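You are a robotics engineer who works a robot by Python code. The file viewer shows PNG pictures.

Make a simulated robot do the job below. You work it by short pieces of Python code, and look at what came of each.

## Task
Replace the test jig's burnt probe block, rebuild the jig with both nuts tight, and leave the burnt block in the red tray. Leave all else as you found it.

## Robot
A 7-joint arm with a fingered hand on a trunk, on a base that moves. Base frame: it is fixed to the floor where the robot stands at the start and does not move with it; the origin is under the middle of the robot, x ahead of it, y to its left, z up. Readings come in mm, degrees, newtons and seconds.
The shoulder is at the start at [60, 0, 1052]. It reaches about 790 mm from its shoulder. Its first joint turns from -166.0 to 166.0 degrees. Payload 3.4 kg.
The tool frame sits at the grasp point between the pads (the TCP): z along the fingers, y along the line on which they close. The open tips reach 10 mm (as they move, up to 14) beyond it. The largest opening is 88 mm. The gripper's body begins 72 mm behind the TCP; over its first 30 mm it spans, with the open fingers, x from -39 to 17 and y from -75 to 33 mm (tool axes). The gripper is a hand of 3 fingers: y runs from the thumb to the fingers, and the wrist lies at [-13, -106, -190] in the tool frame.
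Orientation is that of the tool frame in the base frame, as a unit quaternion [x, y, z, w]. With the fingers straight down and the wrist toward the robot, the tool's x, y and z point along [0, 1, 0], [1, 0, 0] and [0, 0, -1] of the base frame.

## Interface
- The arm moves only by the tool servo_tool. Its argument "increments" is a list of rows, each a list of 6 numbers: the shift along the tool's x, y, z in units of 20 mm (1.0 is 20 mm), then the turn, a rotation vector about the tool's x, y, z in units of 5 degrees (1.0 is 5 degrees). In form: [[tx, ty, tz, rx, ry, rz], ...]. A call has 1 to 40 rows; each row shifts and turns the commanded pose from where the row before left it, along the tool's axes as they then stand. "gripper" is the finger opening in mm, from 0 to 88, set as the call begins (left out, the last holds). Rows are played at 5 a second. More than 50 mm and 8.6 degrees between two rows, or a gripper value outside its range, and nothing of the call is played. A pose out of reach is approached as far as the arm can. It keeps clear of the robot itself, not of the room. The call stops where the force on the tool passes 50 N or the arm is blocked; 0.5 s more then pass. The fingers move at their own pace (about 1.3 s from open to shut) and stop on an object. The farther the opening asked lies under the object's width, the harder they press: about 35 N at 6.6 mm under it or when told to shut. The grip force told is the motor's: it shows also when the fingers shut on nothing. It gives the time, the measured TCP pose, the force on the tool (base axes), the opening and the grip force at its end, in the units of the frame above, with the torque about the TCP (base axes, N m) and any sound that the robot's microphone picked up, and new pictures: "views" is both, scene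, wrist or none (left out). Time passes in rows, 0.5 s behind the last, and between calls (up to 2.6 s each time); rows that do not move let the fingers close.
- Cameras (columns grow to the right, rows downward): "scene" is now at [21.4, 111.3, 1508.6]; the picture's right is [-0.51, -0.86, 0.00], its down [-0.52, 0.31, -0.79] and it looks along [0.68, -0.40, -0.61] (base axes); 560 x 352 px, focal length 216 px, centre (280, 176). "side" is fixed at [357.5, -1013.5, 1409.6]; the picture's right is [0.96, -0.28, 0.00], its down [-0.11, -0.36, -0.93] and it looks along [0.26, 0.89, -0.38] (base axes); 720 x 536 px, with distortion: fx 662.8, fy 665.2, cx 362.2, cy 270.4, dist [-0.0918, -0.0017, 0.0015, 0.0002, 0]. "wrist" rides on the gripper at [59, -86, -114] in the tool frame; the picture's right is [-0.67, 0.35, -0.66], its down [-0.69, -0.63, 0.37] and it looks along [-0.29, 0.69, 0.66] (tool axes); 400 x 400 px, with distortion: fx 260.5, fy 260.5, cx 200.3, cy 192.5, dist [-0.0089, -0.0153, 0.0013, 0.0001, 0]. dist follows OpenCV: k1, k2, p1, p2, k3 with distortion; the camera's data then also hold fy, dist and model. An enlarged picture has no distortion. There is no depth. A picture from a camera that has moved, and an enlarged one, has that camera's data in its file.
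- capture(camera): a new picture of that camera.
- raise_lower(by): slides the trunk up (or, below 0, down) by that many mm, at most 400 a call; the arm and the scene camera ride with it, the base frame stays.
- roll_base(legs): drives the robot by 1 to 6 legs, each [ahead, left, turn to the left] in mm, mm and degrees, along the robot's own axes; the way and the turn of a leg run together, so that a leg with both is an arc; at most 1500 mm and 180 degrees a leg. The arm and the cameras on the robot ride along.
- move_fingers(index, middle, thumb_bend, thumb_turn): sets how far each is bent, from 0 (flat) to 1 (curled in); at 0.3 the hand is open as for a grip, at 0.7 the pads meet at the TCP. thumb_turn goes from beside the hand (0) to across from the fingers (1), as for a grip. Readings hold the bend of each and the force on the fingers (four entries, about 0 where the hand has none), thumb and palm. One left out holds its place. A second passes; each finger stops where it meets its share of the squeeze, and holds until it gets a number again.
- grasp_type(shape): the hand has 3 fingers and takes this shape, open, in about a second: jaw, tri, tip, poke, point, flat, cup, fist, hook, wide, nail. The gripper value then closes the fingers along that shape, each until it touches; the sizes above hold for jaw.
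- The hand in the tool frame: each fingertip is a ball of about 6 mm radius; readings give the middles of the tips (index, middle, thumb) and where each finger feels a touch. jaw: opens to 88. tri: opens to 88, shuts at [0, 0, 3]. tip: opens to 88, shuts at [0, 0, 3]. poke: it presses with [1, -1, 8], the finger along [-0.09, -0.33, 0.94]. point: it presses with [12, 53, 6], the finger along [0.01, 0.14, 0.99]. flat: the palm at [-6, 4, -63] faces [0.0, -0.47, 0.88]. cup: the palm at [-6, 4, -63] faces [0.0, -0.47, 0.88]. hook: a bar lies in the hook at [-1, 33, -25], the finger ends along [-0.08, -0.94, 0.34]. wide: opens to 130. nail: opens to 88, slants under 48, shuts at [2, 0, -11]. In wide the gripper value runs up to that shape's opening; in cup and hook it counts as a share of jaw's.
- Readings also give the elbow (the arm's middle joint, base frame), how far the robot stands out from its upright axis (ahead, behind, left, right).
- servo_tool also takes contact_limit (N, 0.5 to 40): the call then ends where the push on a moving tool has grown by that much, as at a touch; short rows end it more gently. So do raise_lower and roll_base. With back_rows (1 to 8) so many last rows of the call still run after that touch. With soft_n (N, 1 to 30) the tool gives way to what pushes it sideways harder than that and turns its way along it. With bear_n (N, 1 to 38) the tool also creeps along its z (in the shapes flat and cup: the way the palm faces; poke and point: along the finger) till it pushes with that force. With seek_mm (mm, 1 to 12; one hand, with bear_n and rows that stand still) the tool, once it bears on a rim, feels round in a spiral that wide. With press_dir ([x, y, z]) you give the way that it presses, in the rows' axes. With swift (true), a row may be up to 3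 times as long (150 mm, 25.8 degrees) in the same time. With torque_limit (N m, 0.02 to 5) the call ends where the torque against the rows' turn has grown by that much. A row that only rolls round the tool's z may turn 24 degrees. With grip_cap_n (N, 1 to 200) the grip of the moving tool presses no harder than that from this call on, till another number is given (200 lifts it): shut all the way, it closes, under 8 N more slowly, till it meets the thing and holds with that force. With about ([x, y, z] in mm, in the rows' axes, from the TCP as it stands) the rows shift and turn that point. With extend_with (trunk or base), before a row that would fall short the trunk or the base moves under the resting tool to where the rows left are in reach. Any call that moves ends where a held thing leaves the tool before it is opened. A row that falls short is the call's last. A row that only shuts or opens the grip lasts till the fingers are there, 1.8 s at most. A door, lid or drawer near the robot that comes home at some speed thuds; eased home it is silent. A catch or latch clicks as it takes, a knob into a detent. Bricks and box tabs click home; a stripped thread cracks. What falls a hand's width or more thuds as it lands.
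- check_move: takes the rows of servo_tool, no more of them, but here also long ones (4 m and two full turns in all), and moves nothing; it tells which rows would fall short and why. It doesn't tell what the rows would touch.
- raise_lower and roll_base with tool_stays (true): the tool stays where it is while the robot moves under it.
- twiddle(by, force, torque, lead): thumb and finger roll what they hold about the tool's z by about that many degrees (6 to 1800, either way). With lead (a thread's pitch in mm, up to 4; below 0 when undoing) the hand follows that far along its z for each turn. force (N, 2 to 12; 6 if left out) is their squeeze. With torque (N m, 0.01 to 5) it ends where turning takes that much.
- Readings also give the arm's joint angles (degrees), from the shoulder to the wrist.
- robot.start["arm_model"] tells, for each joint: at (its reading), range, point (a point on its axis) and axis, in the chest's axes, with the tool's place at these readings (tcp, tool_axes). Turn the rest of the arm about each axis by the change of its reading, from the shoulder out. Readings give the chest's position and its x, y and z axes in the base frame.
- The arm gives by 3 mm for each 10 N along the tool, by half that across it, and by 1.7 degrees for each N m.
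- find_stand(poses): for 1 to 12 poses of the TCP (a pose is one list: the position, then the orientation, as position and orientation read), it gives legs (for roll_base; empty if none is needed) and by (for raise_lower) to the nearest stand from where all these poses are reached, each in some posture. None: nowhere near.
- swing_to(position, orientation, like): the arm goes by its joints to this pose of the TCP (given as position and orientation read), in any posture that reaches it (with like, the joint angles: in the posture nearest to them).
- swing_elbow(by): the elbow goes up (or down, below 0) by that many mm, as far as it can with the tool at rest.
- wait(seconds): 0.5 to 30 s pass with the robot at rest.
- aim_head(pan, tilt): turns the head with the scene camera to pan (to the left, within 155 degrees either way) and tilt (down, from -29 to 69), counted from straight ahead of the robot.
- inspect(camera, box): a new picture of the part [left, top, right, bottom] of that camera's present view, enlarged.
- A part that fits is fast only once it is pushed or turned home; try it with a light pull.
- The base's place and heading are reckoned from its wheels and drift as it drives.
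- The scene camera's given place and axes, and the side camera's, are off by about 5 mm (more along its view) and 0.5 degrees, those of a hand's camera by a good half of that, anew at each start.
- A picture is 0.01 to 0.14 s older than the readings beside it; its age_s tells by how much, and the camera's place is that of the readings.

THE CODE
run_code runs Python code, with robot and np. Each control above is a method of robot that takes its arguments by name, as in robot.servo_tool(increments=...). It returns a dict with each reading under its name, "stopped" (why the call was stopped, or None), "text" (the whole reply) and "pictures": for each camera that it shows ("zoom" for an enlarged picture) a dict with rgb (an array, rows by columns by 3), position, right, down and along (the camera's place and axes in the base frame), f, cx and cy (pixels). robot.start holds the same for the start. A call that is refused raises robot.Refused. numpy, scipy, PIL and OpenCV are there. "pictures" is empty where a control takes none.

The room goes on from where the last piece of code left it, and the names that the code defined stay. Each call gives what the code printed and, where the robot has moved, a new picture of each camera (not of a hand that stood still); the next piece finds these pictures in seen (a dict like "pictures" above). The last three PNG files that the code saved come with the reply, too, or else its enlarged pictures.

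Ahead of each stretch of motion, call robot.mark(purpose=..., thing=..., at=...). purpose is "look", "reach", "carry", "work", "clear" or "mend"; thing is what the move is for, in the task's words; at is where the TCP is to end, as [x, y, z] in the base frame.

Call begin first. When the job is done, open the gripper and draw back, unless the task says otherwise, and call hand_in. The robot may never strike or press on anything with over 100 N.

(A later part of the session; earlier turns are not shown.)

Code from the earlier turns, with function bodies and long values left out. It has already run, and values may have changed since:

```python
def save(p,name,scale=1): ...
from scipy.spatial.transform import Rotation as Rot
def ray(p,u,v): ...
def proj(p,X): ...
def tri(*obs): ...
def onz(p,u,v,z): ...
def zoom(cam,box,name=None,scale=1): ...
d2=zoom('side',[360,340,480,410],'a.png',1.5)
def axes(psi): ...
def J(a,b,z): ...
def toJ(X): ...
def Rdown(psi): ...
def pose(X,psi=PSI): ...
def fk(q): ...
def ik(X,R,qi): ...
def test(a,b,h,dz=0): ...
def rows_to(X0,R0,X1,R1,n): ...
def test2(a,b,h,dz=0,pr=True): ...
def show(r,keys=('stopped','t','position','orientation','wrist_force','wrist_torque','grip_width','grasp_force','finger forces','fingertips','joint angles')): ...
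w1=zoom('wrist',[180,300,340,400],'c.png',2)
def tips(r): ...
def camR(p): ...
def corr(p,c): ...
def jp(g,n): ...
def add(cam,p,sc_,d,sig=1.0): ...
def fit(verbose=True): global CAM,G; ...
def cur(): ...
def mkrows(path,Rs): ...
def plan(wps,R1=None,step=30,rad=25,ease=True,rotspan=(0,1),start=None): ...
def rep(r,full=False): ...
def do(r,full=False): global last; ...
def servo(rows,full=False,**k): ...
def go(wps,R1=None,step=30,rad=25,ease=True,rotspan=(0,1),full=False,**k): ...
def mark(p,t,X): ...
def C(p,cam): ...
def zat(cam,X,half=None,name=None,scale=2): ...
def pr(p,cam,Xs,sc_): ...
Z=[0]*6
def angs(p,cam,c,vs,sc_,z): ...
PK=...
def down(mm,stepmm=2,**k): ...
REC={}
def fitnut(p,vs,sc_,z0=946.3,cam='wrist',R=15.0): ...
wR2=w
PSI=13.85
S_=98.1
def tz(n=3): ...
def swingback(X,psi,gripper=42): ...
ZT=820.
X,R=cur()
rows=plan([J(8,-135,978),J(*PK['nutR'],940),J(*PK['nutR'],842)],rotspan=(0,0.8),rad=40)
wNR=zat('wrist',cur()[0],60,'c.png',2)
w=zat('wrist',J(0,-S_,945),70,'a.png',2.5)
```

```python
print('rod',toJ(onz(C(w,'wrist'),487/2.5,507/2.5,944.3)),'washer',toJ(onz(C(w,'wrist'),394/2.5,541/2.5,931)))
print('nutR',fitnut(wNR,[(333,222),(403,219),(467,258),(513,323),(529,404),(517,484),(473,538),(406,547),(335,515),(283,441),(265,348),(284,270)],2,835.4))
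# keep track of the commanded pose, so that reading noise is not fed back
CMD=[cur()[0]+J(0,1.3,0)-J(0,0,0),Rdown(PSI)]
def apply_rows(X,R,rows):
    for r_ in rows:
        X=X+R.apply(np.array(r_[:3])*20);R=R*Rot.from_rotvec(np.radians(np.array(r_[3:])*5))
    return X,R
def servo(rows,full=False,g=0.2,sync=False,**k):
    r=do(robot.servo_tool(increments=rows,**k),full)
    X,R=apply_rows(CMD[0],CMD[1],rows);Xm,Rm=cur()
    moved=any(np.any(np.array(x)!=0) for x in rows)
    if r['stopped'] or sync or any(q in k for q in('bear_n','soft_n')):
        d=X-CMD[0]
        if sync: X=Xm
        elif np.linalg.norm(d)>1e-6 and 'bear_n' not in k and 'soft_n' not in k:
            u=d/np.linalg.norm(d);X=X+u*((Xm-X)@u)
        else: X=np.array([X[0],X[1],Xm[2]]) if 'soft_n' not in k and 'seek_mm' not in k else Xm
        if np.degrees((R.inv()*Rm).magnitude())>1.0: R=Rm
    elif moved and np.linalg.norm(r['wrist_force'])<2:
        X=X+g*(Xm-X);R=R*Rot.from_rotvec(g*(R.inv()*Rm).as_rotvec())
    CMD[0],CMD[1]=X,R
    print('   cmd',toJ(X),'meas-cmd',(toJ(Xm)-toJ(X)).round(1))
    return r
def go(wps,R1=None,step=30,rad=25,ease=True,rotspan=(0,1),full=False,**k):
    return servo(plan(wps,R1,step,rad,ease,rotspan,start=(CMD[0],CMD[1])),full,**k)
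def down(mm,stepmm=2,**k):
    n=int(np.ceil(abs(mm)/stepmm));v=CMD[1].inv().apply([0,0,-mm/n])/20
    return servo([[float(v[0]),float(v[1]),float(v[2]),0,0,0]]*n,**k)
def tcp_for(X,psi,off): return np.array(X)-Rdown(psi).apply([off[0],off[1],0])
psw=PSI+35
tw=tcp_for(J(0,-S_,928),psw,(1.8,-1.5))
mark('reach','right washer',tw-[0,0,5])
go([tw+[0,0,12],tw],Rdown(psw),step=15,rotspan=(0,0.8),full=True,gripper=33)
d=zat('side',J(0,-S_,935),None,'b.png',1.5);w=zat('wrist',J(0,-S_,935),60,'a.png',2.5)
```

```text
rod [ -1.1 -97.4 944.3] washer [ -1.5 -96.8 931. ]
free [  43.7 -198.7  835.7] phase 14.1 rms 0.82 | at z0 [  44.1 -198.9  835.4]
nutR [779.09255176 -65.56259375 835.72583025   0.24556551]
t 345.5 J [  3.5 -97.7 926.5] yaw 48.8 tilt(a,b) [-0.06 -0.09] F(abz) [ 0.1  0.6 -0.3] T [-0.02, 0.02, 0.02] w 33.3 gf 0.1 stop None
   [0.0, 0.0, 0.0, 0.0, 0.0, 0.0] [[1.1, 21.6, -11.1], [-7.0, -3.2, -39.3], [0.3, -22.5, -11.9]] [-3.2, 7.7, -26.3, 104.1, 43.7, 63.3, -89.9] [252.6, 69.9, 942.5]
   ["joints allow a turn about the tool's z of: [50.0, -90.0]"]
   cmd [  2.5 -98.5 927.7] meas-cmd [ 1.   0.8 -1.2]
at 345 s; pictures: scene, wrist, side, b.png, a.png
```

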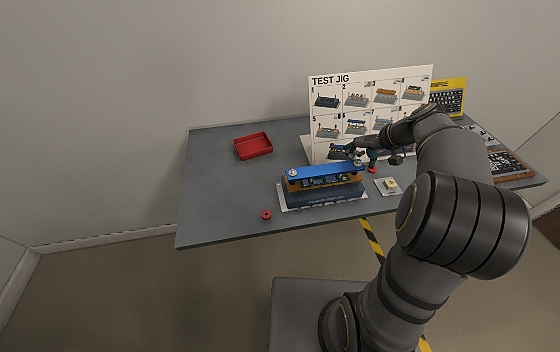

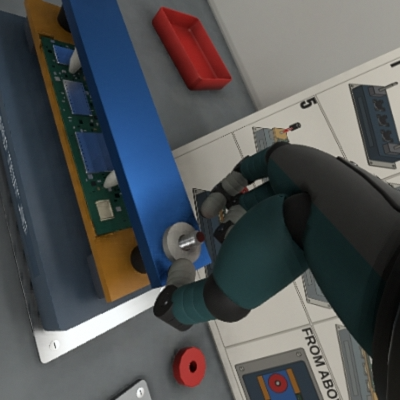

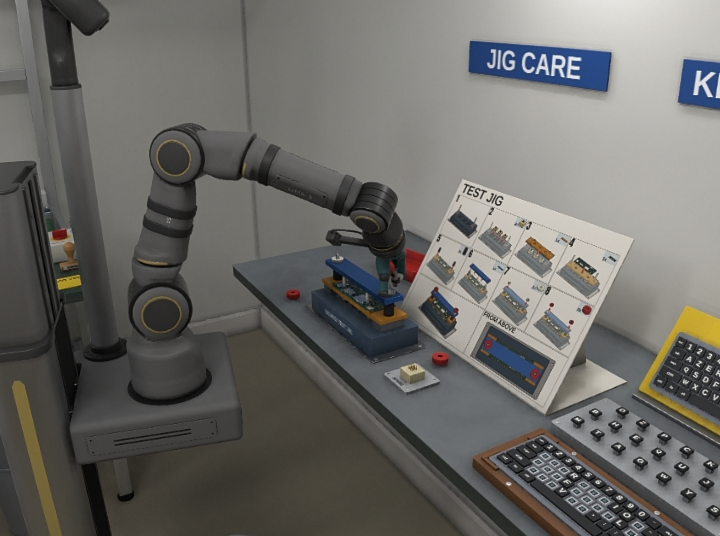

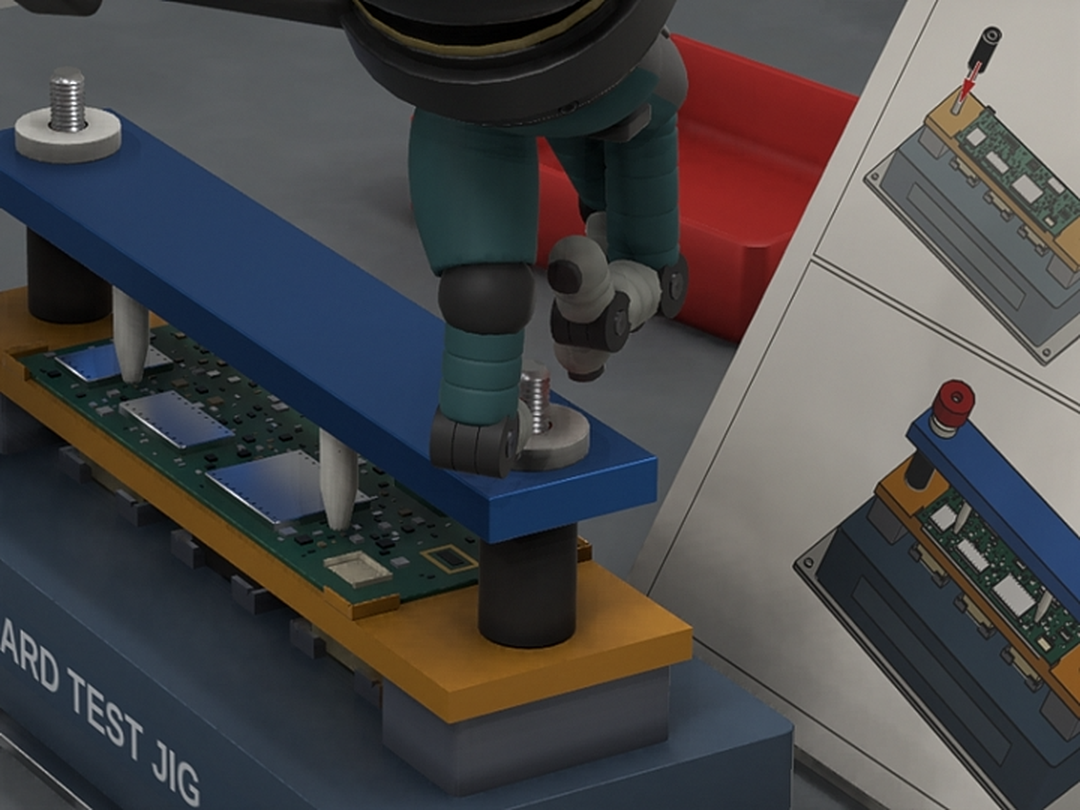

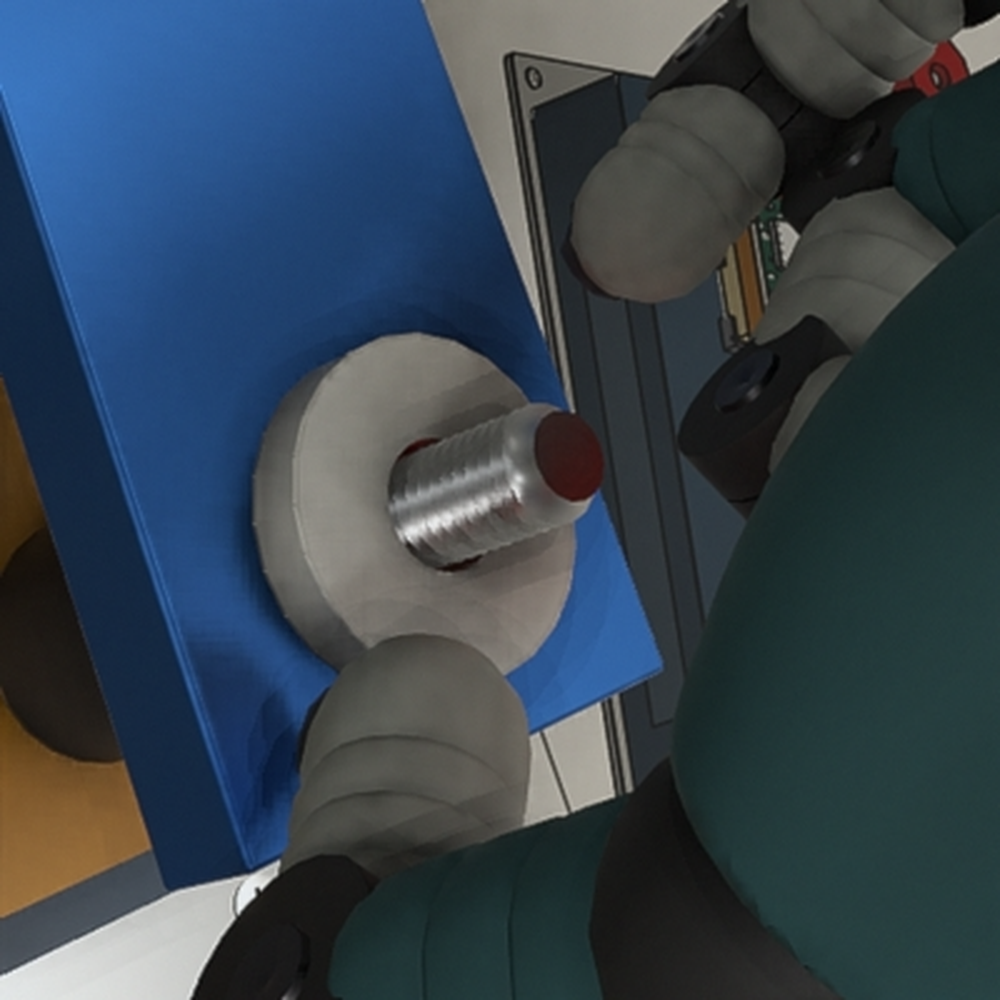

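```python
def intool(X):
    X0,R=cur();return R.inv().apply(np.array(X)-X0).round(1)
Wc=onz(C(w,'wrist'),436/2.5,505/2.5,931);print(toJ(Wc),intool(Wc),toJ(onz(C(w,'wrist'),569/2.5,456/2.5,944.3)))
e=intool(Wc)[:2]-np.array([0.7,-0.5]);print(e)
dX=cur()[1].apply([e[0],e[1],0])
go([CMD[0]+dX+[0,0,-1]],Rdown(psw),step=10)
down(7,1.0,contact_limit=2.5,full=True)
d=zat('side',J(0,-S_,935),None,'b.png',1.5);w=zat('wrist',J(0,-S_,935),60,'a.png',2.5)
```

```text
[ -2.2 -96.8 931. ] [ 4.  -4.2 -4.5] [ -1.9 -97.  944.3]
[ 3.3 -3.7]
t 346.2 J [ -2.9 -96.9 926.2] yaw 48.8 tilt(a,b) [-0.06 -0.09] F(abz) [-0.2 -0.8  0.4] T [0.01, 0.04, 0.02] w 33.3 gf 0.1 stop None
   ["joints allow a turn about the tool's z of: [210.0, -90.0]"]
   cmd [ -2.5 -97.7 926.6] meas-cmd [-0.4  0.8 -0.4]
t 348.1 J [ -0.7 -97.7 921.9] yaw 48.7 tilt(a,b) [-0.16 -0.03] F(abz) [ 1.8 -1.3  1.8] T [0.02, -0.01, 0.02] w 33.3 gf 0.1 stop stopped in row 7: the force on the tool changed by as much as was asked; the commanded pose now lies on the row's line, as far along as the tool got
   [1.3, 1.7, 0.0, 0.0, 0.0, 0.0] [[1.1, 21.6, -11.1], [-7.3, -3.0, -39.7], [0.3, -22.5, -11.9]] [-3.0, 7.3, -26.2, 105.7, 43.9, 62.5, -90.9] [252.7, 69.8, 942.5]
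   ['touch: [[5.1, 20.2, -3.8], [-4.1, 1.1, -21.7], -]', "joints allow a turn about the tool's z of: [50.0, -90.0]", "stopped in row 7: the force on the tool changed by as much as was asked; the commanded pose now lies on the row's line, as far along as the tool got"]
   cmd [ -2.5 -97.7 921.9] meas-cmd [1.8 0.  0. ]
at 348 s; pictures: scene, wrist, side, b.png, a.png
```

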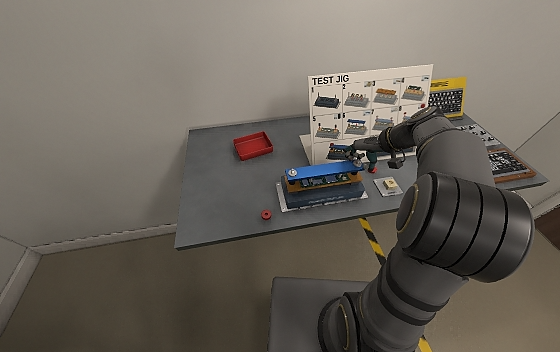

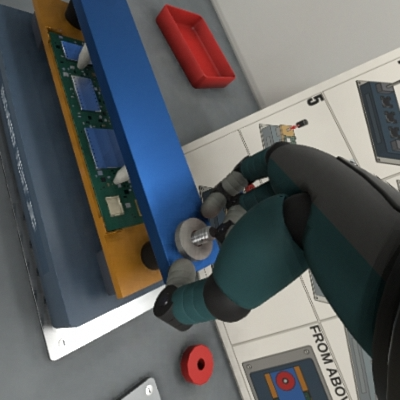

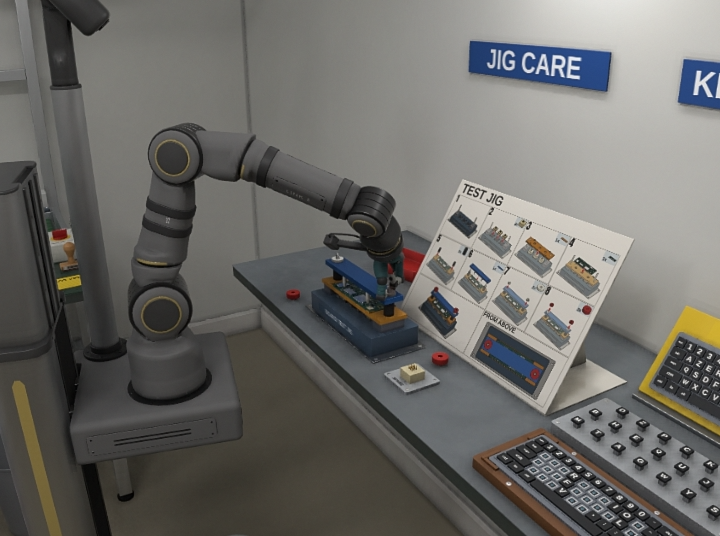

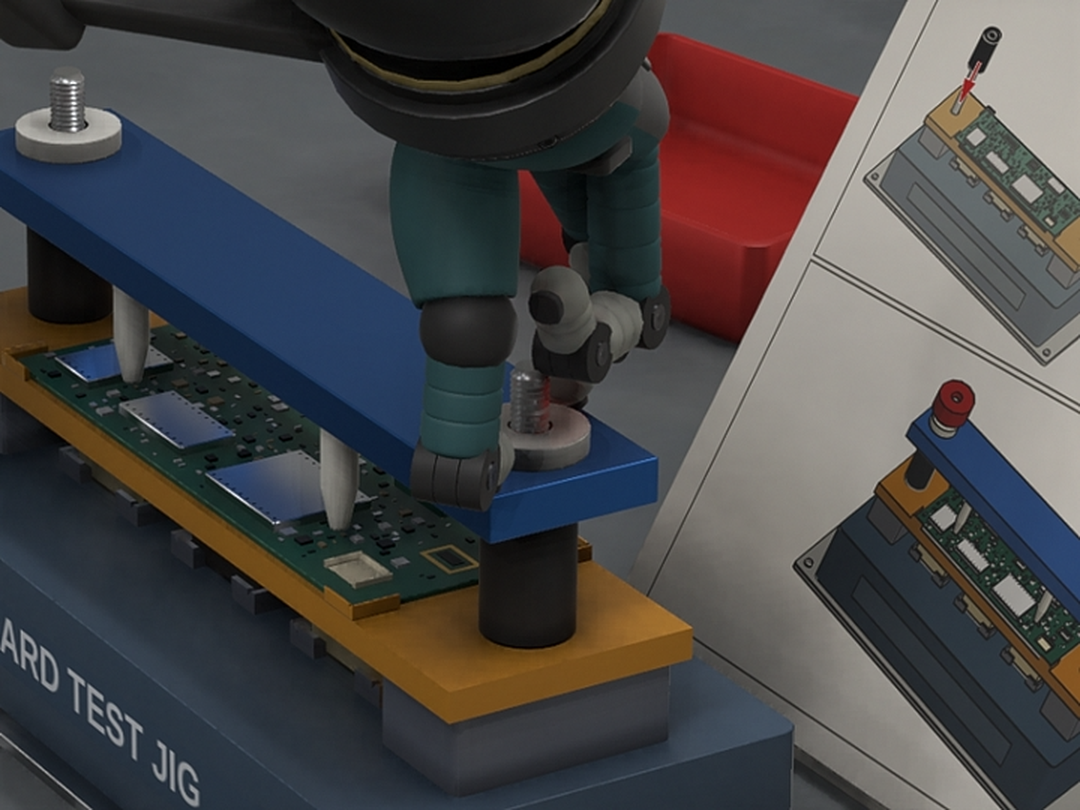

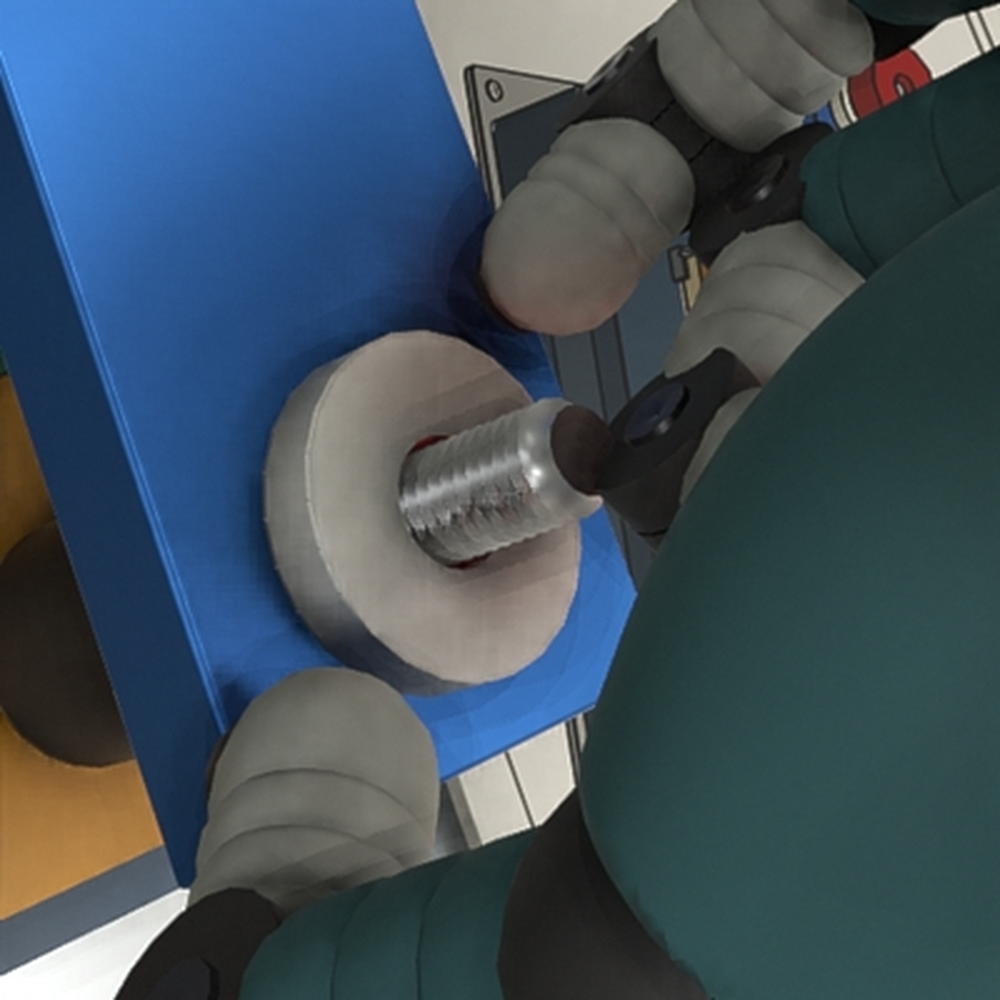

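```python
servo([Z]*5,gripper=0,grip_cap_n=5,full=True)
d=zat('side',J(0,-S_,935),None,'b.png',1.5);w=zat('wrist',J(0,-S_,935),60,'a.png',2.5)
```

```text
t 350.1 J [ -0.8 -97.6 922.4] yaw 48.7 tilt(a,b) [-0.06 -0.09] F(abz) [0.8 1.  2. ] T [0.02, 0.02, -0.01] w 18.2 gf 4.3 stop None
   [5.1, 0.0, 0.1, 0.0, 3.7, 0.0] [[2.1, 13.5, -10.9], [-7.4, -3.1, -45.2], [2.1, -17.0, -10.8]] [-3.0, 7.2, -26.2, 105.6, 43.8, 62.5, -90.8] [252.6, 70.1, 942.5]
   ['mean force: [1.21, 0.24, 1.6]', 'touch: [[1.5, 11.3, -7.7], -, [-1.4, -12.6, -6.7]]', "joints allow a turn about the tool's z of: [50.0, -90.0]"]
   cmd [ -2.5 -97.7 921.9] meas-cmd [1.7 0.1 0.5]
at 350 s; pictures: scene, wrist, side, b.png, a.png
```

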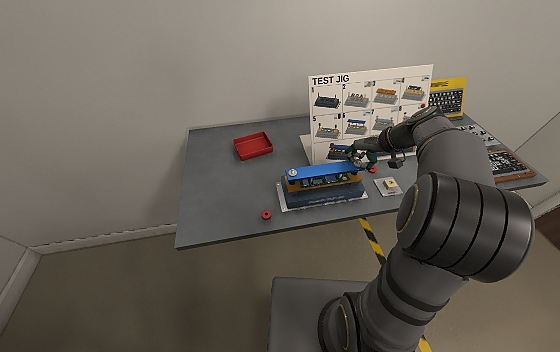

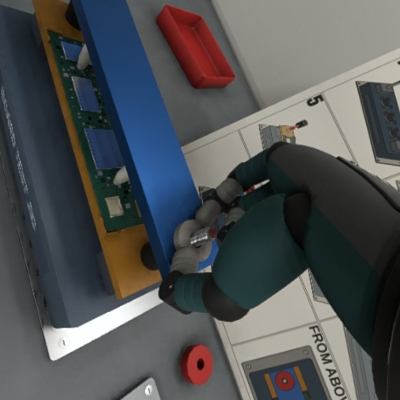

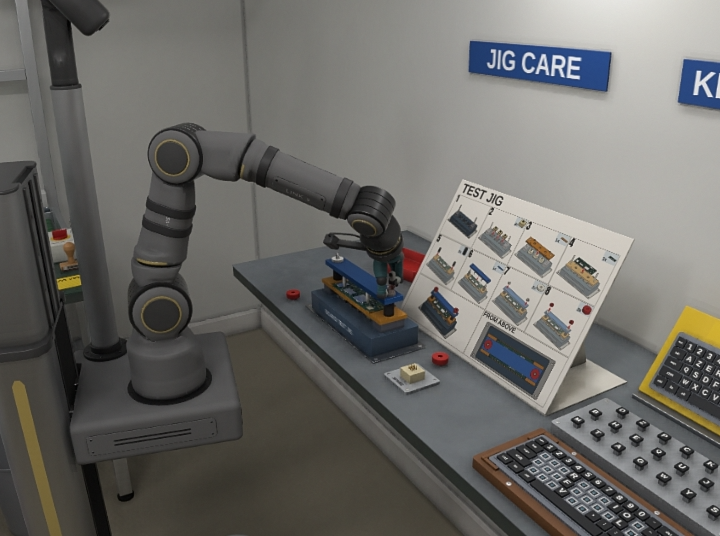

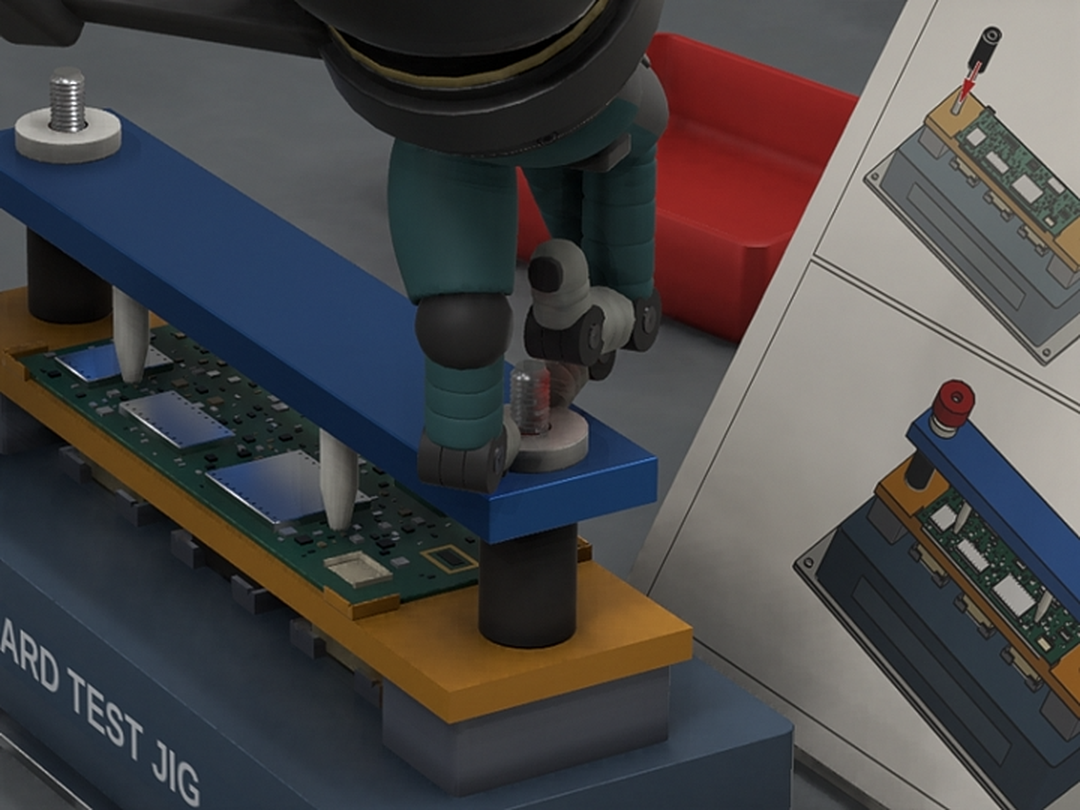

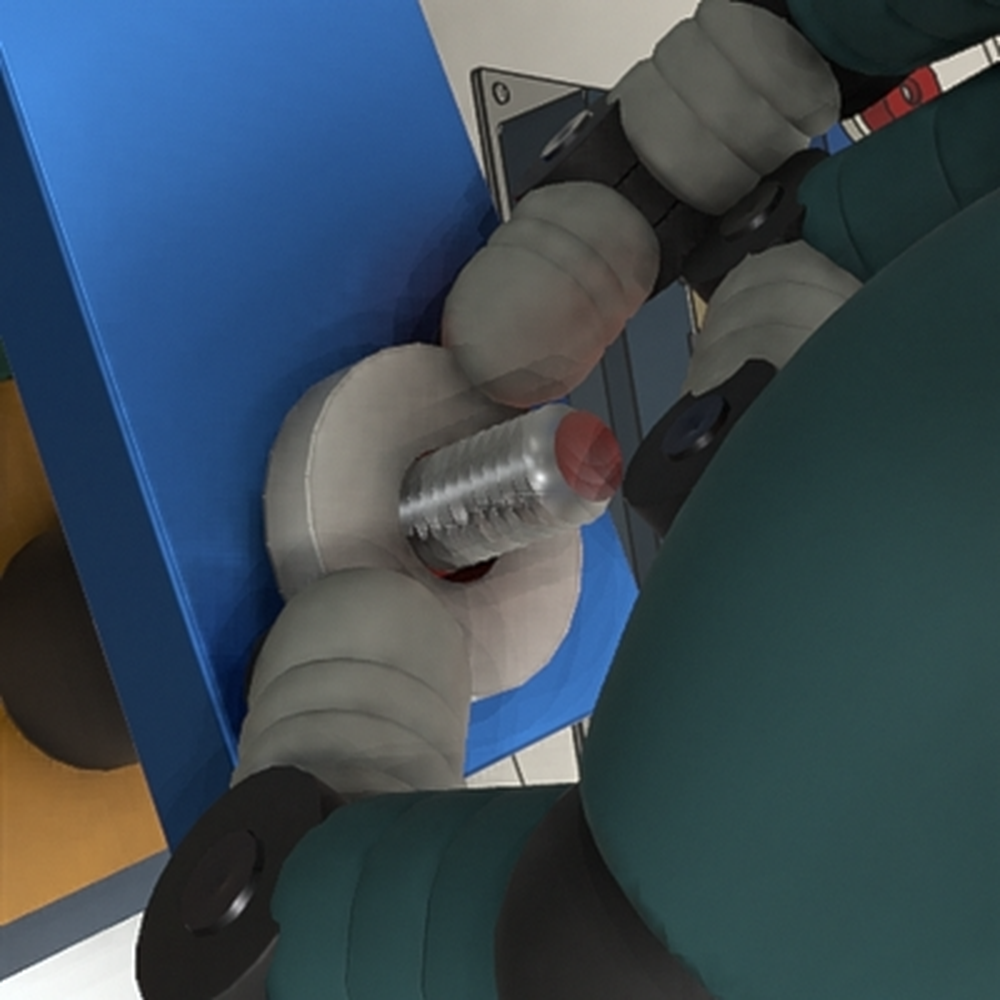

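```python
mark('carry','right washer',J(*PK['washR'],817))
go([CMD[0]+J(0.8,0,28)-J(0,0,0)],Rdown(psw),step=9,full=True)
d=zat('side',cur()[0],None,'b.png',1.5);w=zat('wrist',cur()[0]+[0,0,8],50,'a.png',2.5)
```

```text
t 351.4 J [ -2.7 -96.1 936.9] yaw 48.8 tilt(a,b) [-0.06 -0.09] F(abz) [0.4 0.3 0.8] T [-0.01, 0.0, 0.03] w 8.6 gf 5.1 stop stopped in row 5: the held thing left the tool; the commanded pose is now the measured one
   [0.5, 0.0, 0.0, 0.0, 0.1, 0.0] [[2.8, 6.9, -12.6], [-6.9, -1.5, -48.0], [1.9, -10.8, -12.7]] [-3.1, 5.9, -26.1, 104.1, 42.4, 64.2, -88.6] [252.6, 69.9, 942.5]
   ['touch: [[0.2, 3.2, -6.7], -, -]', "joints allow a turn about the tool's z of: [200.0, -90.0]", 'stopped in row 5: the held thing left the tool; the commanded pose is now the measured one']
   cmd [ -2.1 -97.7 936.9] meas-cmd [-0.6  1.6  0. ]
at 352 s; pictures: scene, wrist, side, b.png, a.png
```

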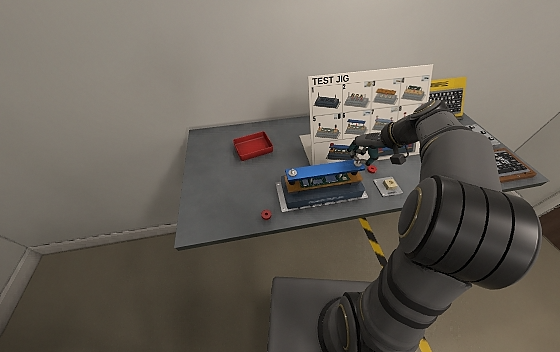

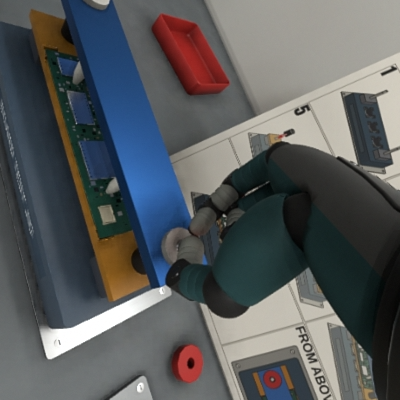

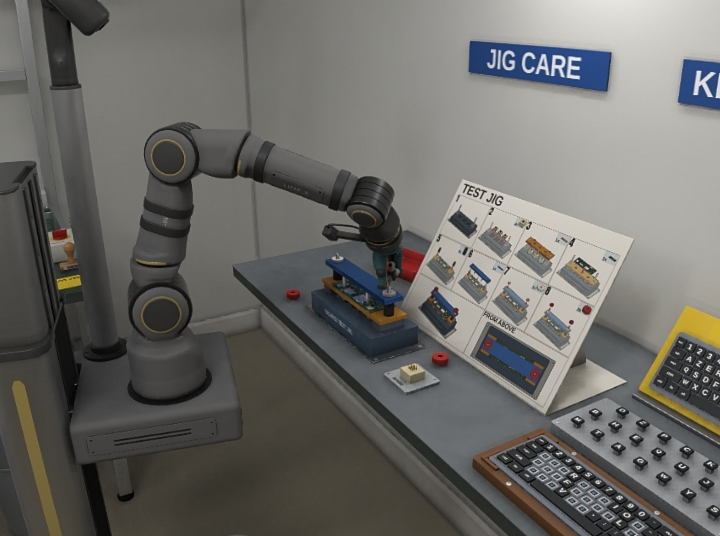

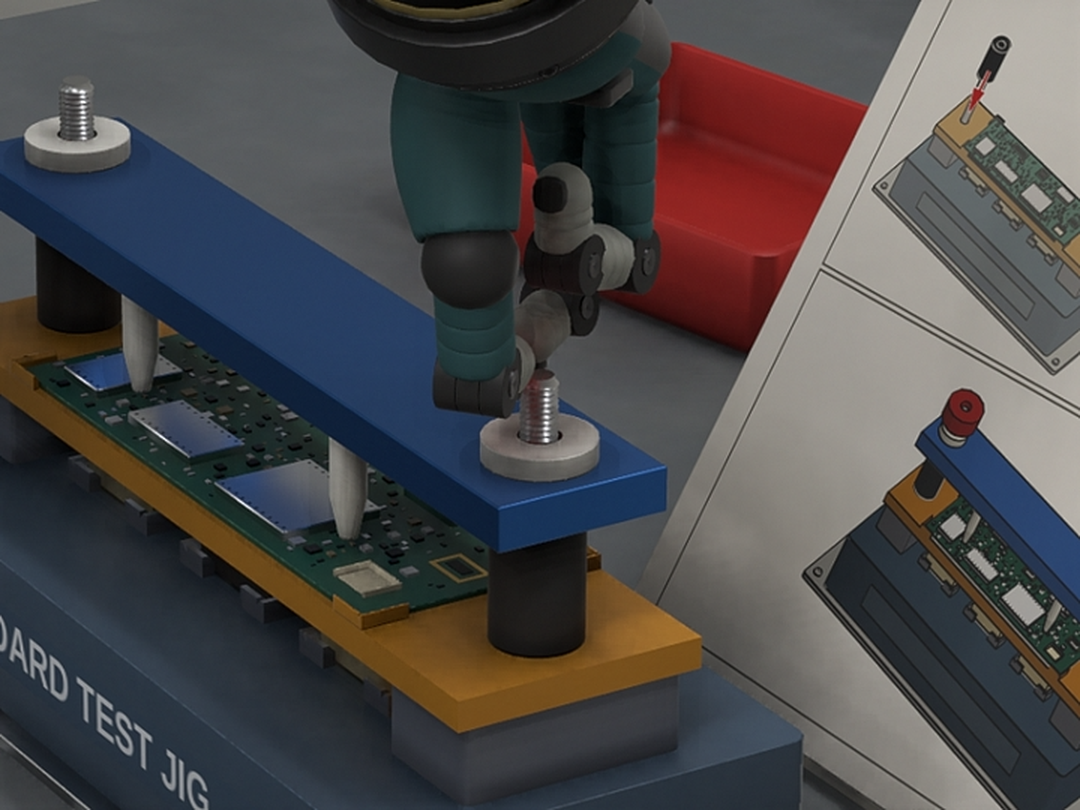

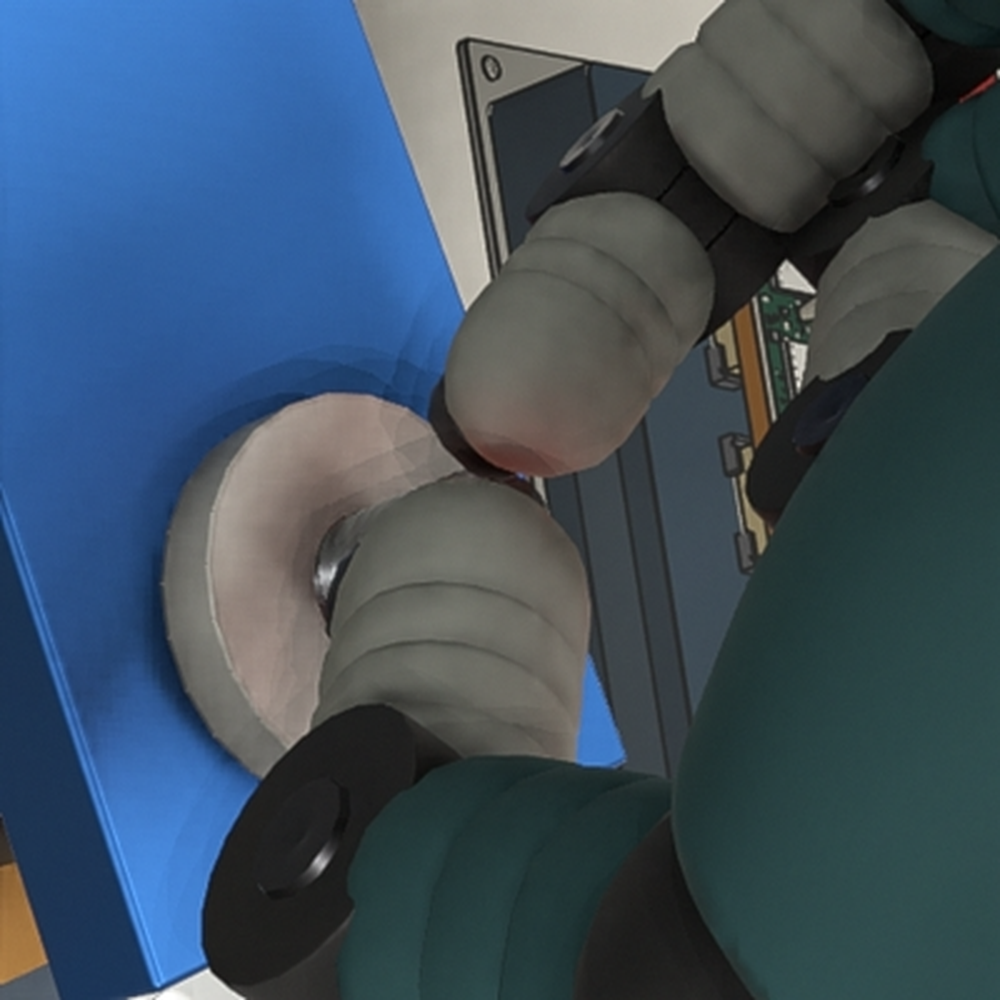

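```python
mark('mend','right washer',J(0,-S_,935))
CMD[0]=cur()[0]
go([J(-2,-97.2,948),J(-1.2,-97.3,954)],Rdown(PSI),step=12,gripper=34,rotspan=(0.1,1))
do(robot.grasp_type(shape='tip'),True)
go([J(-1.0,-97.5,941)],step=5,gripper=32,full=True)
d=zat('side',J(0,-S_,935),None,'b.png',1.5);w=zat('wrist',J(0,-S_,935),60,'a.png',2.5)
```

```text
t 354.5 J [ -0.9 -96.6 953.3] yaw 14.1 tilt(a,b) [0.09 0.07] F(abz) [-0.5  0.6 -0.1] T [0.02, -0.02, 0.01] w 33.7 gf 0.1 stop None
   ["joints allow a turn about the tool's z of: [160.0, -110.0]"]
   cmd [ -1.1 -97.2 953.9] meas-cmd [ 0.2  0.6 -0.6]
t 355.4 J [ -1.  -96.6 953.3] yaw 14.1 tilt(a,b) [0.09 0.07] F(abz) [-0.1 -0.7  0. ] T [0.02, -0.01, -0.03] w 87.7 gf 0.0 stop None
   [0.0, 0.0, 0.1, 0.0, 0.1, 0.0] [[0.4, 48.9, 1.9], [-7.0, -3.0, -39.7], [1.0, -50.2, 0.8]] [-5.7, -7.1, -20.0, 114.4, 22.6, 41.2, -42.1] [252.4, 70.0, 942.5]
t 356.8 J [ -1.6 -97.8 940.2] yaw 14.1 tilt(a,b) [0.09 0.07] F(abz) [-0.3  0.4 -0.5] T [-0.05, -0.01, -0.02] w 34.4 gf 4.8 stop None
   [0.1, 0.0, 0.1, 0.0, 0.1, 0.0] [[1.0, 21.5, 3.1], [-7.2, -2.7, -38.8], [-0.2, -25.3, 3.3]] [-5.7, -6.3, -20.6, 115.9, 24.2, 39.4, -44.2] [252.5, 70.0, 942.5]
   ["joints allow a turn about the tool's z of: [160.0, -120.0]"]
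   cmd [ -1.1 -97.6 940.8] meas-cmd [-0.5 -0.2 -0.6]
at 357 s; pictures: scene, wrist, side, b.png, a.png
```

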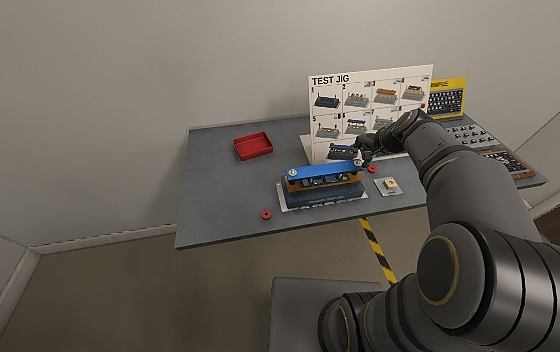

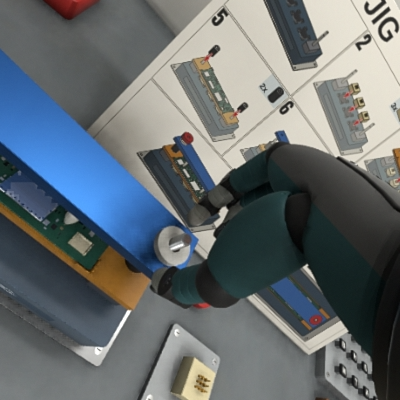

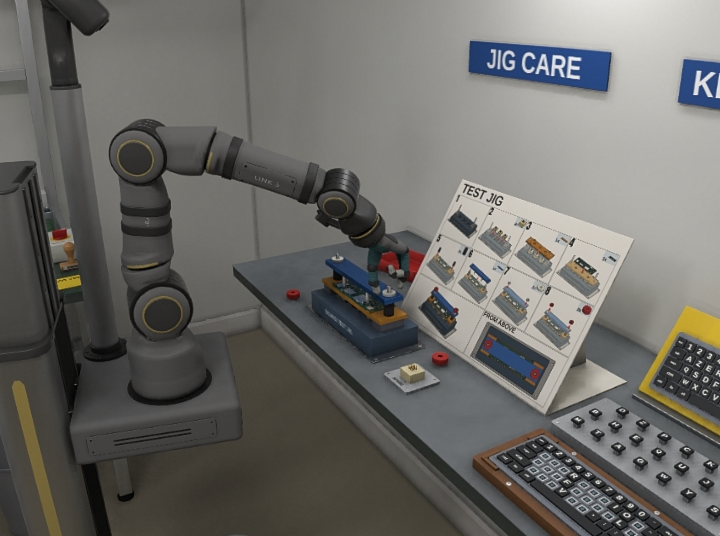

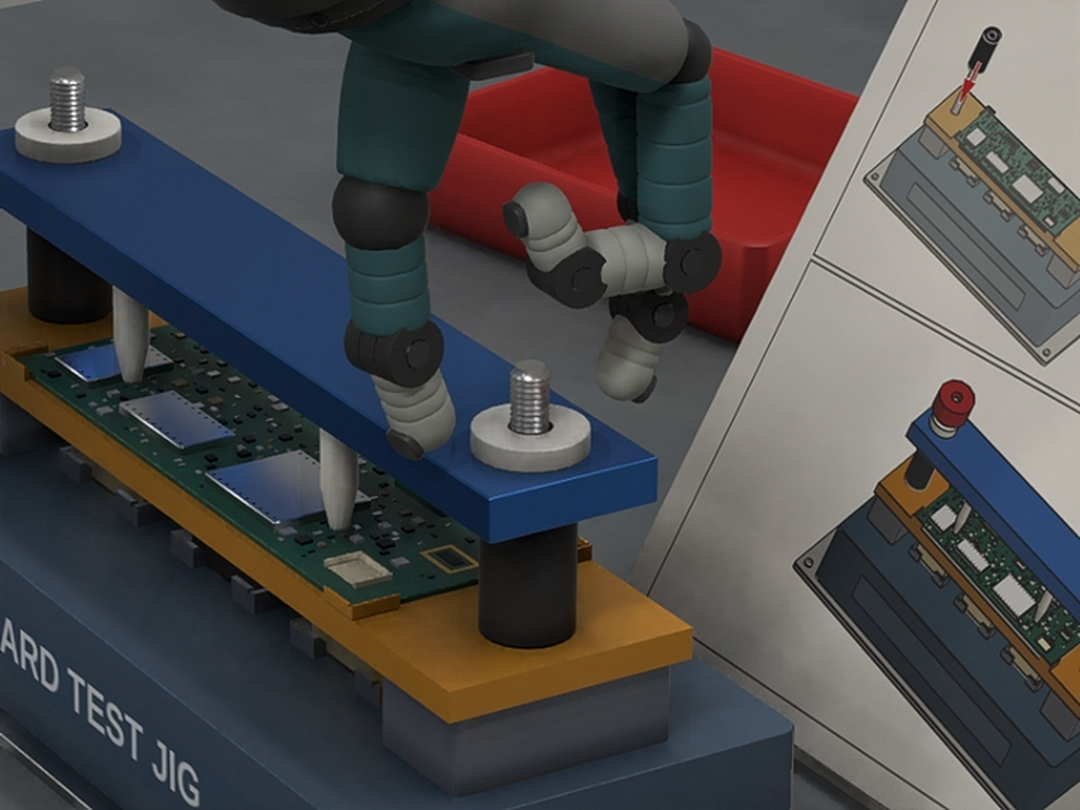

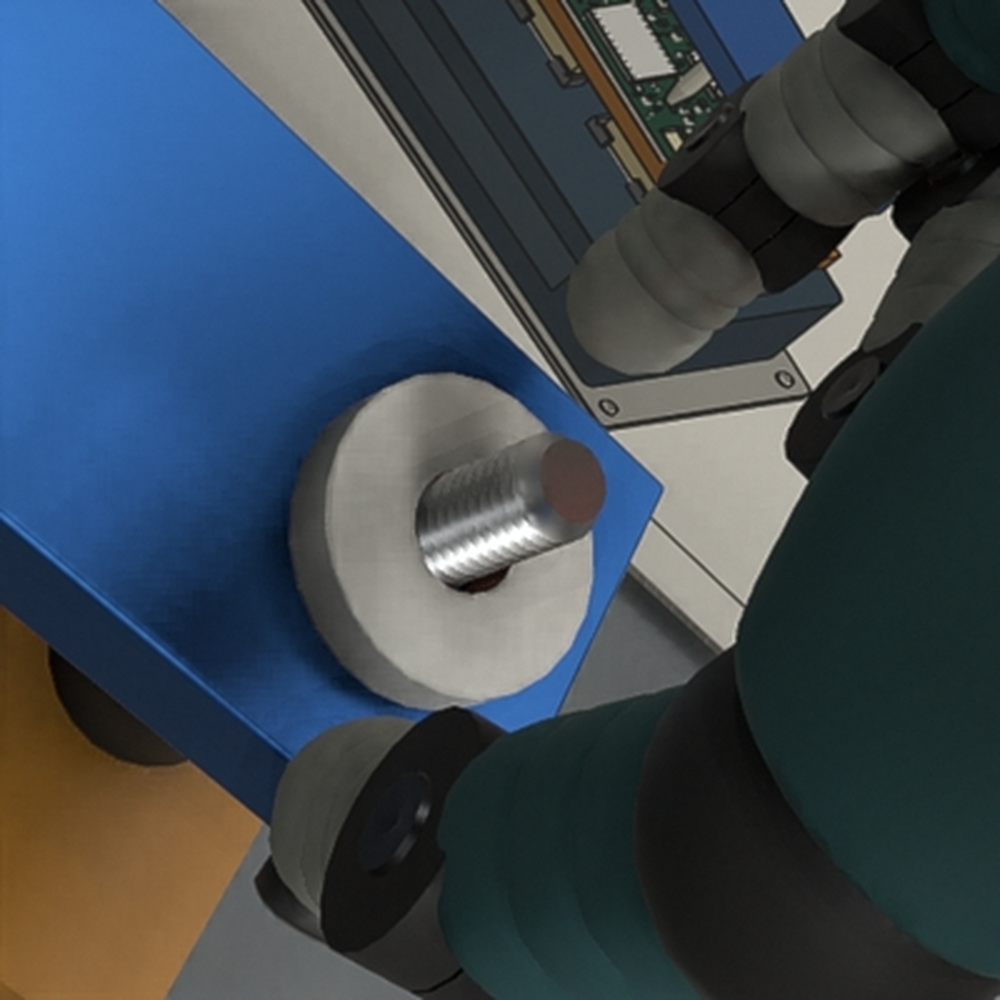

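```python
Rt=onz(C(w,'wrist'),572/2.5,480/2.5,944.0);Wc=onz(C(w,'wrist'),461/2.5,533/2.5,931);print(toJ(Rt),intool(Rt),toJ(Wc),intool(Wc))
e=intool(Rt)[:2]-np.array([0.5,-0.8]);print(e)
dX=cur()[1].apply([e[0],e[1],0])
go([CMD[0]+dX+[0,0,-2]],step=10,gripper=27,grip_cap_n=12)
down(8,1.0,contact_limit=3,full=True)
d=zat('side',J(0,-S_,935),None,'b.png',1.5);w=zat('wrist',J(0,-S_,935),60,'a.png',2.5)
```

```text
[ -1.1 -98.2 944. ] [-0.4  0.5 -3.8] [ -1.7 -98.5 931. ] [-0.7 -0.1  9.2]
[-0.9  1.3]
t 357.5 J [  -0.3 -100.   937.9] yaw 13.6 tilt(a,b) [ 0.07 -0.09] F(abz) [0.8 0.1 0.4] T [0.01, 0.02, -0.04] w 28.9 gf 0.1 stop None
   ["joints allow a turn about the tool's z of: [160.0, -120.0]"]
   cmd [  0.1 -98.8 938.7] meas-cmd [-0.4 -1.2 -0.8]
t 359.7 J [  0.4 -99.  933.7] yaw 13.6 tilt(a,b) [ 0.07 -0.09] F(abz) [ 0.  -0.4  2.7] T [0.0, 0.01, 0.01] w 27.4 gf 12.0 stop stopped in row 8: the force on the tool changed by as much as was asked; the commanded pose now lies on the row's line, as far along as the tool got
   [9.4, 0.1, 0.1, 0.0, 10.3, 0.1] [[0.6, 18.3, 2.5], [-7.5, -2.6, -43.0], [0.4, -19.3, 1.7]] [-5.8, -5.5, -20.5, 116.5, 24.8, 37.9, -44.3] [252.3, 69.9, 942.4]
   ['touch: [[-2.7, 18.9, 9.3], -, [-4.2, -20.8, 9.3]]', "joints allow a turn about the tool's z of: [170.0, -120.0]", "stopped in row 8: the force on the tool changed by as much as was asked; the commanded pose now lies on the row's line, as far along as the tool got"]
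   cmd [  0.1 -98.8 933.7] meas-cmd [ 0.3 -0.2  0. ]
at 360 s; pictures: scene, wrist, side, b.png, a.png
```

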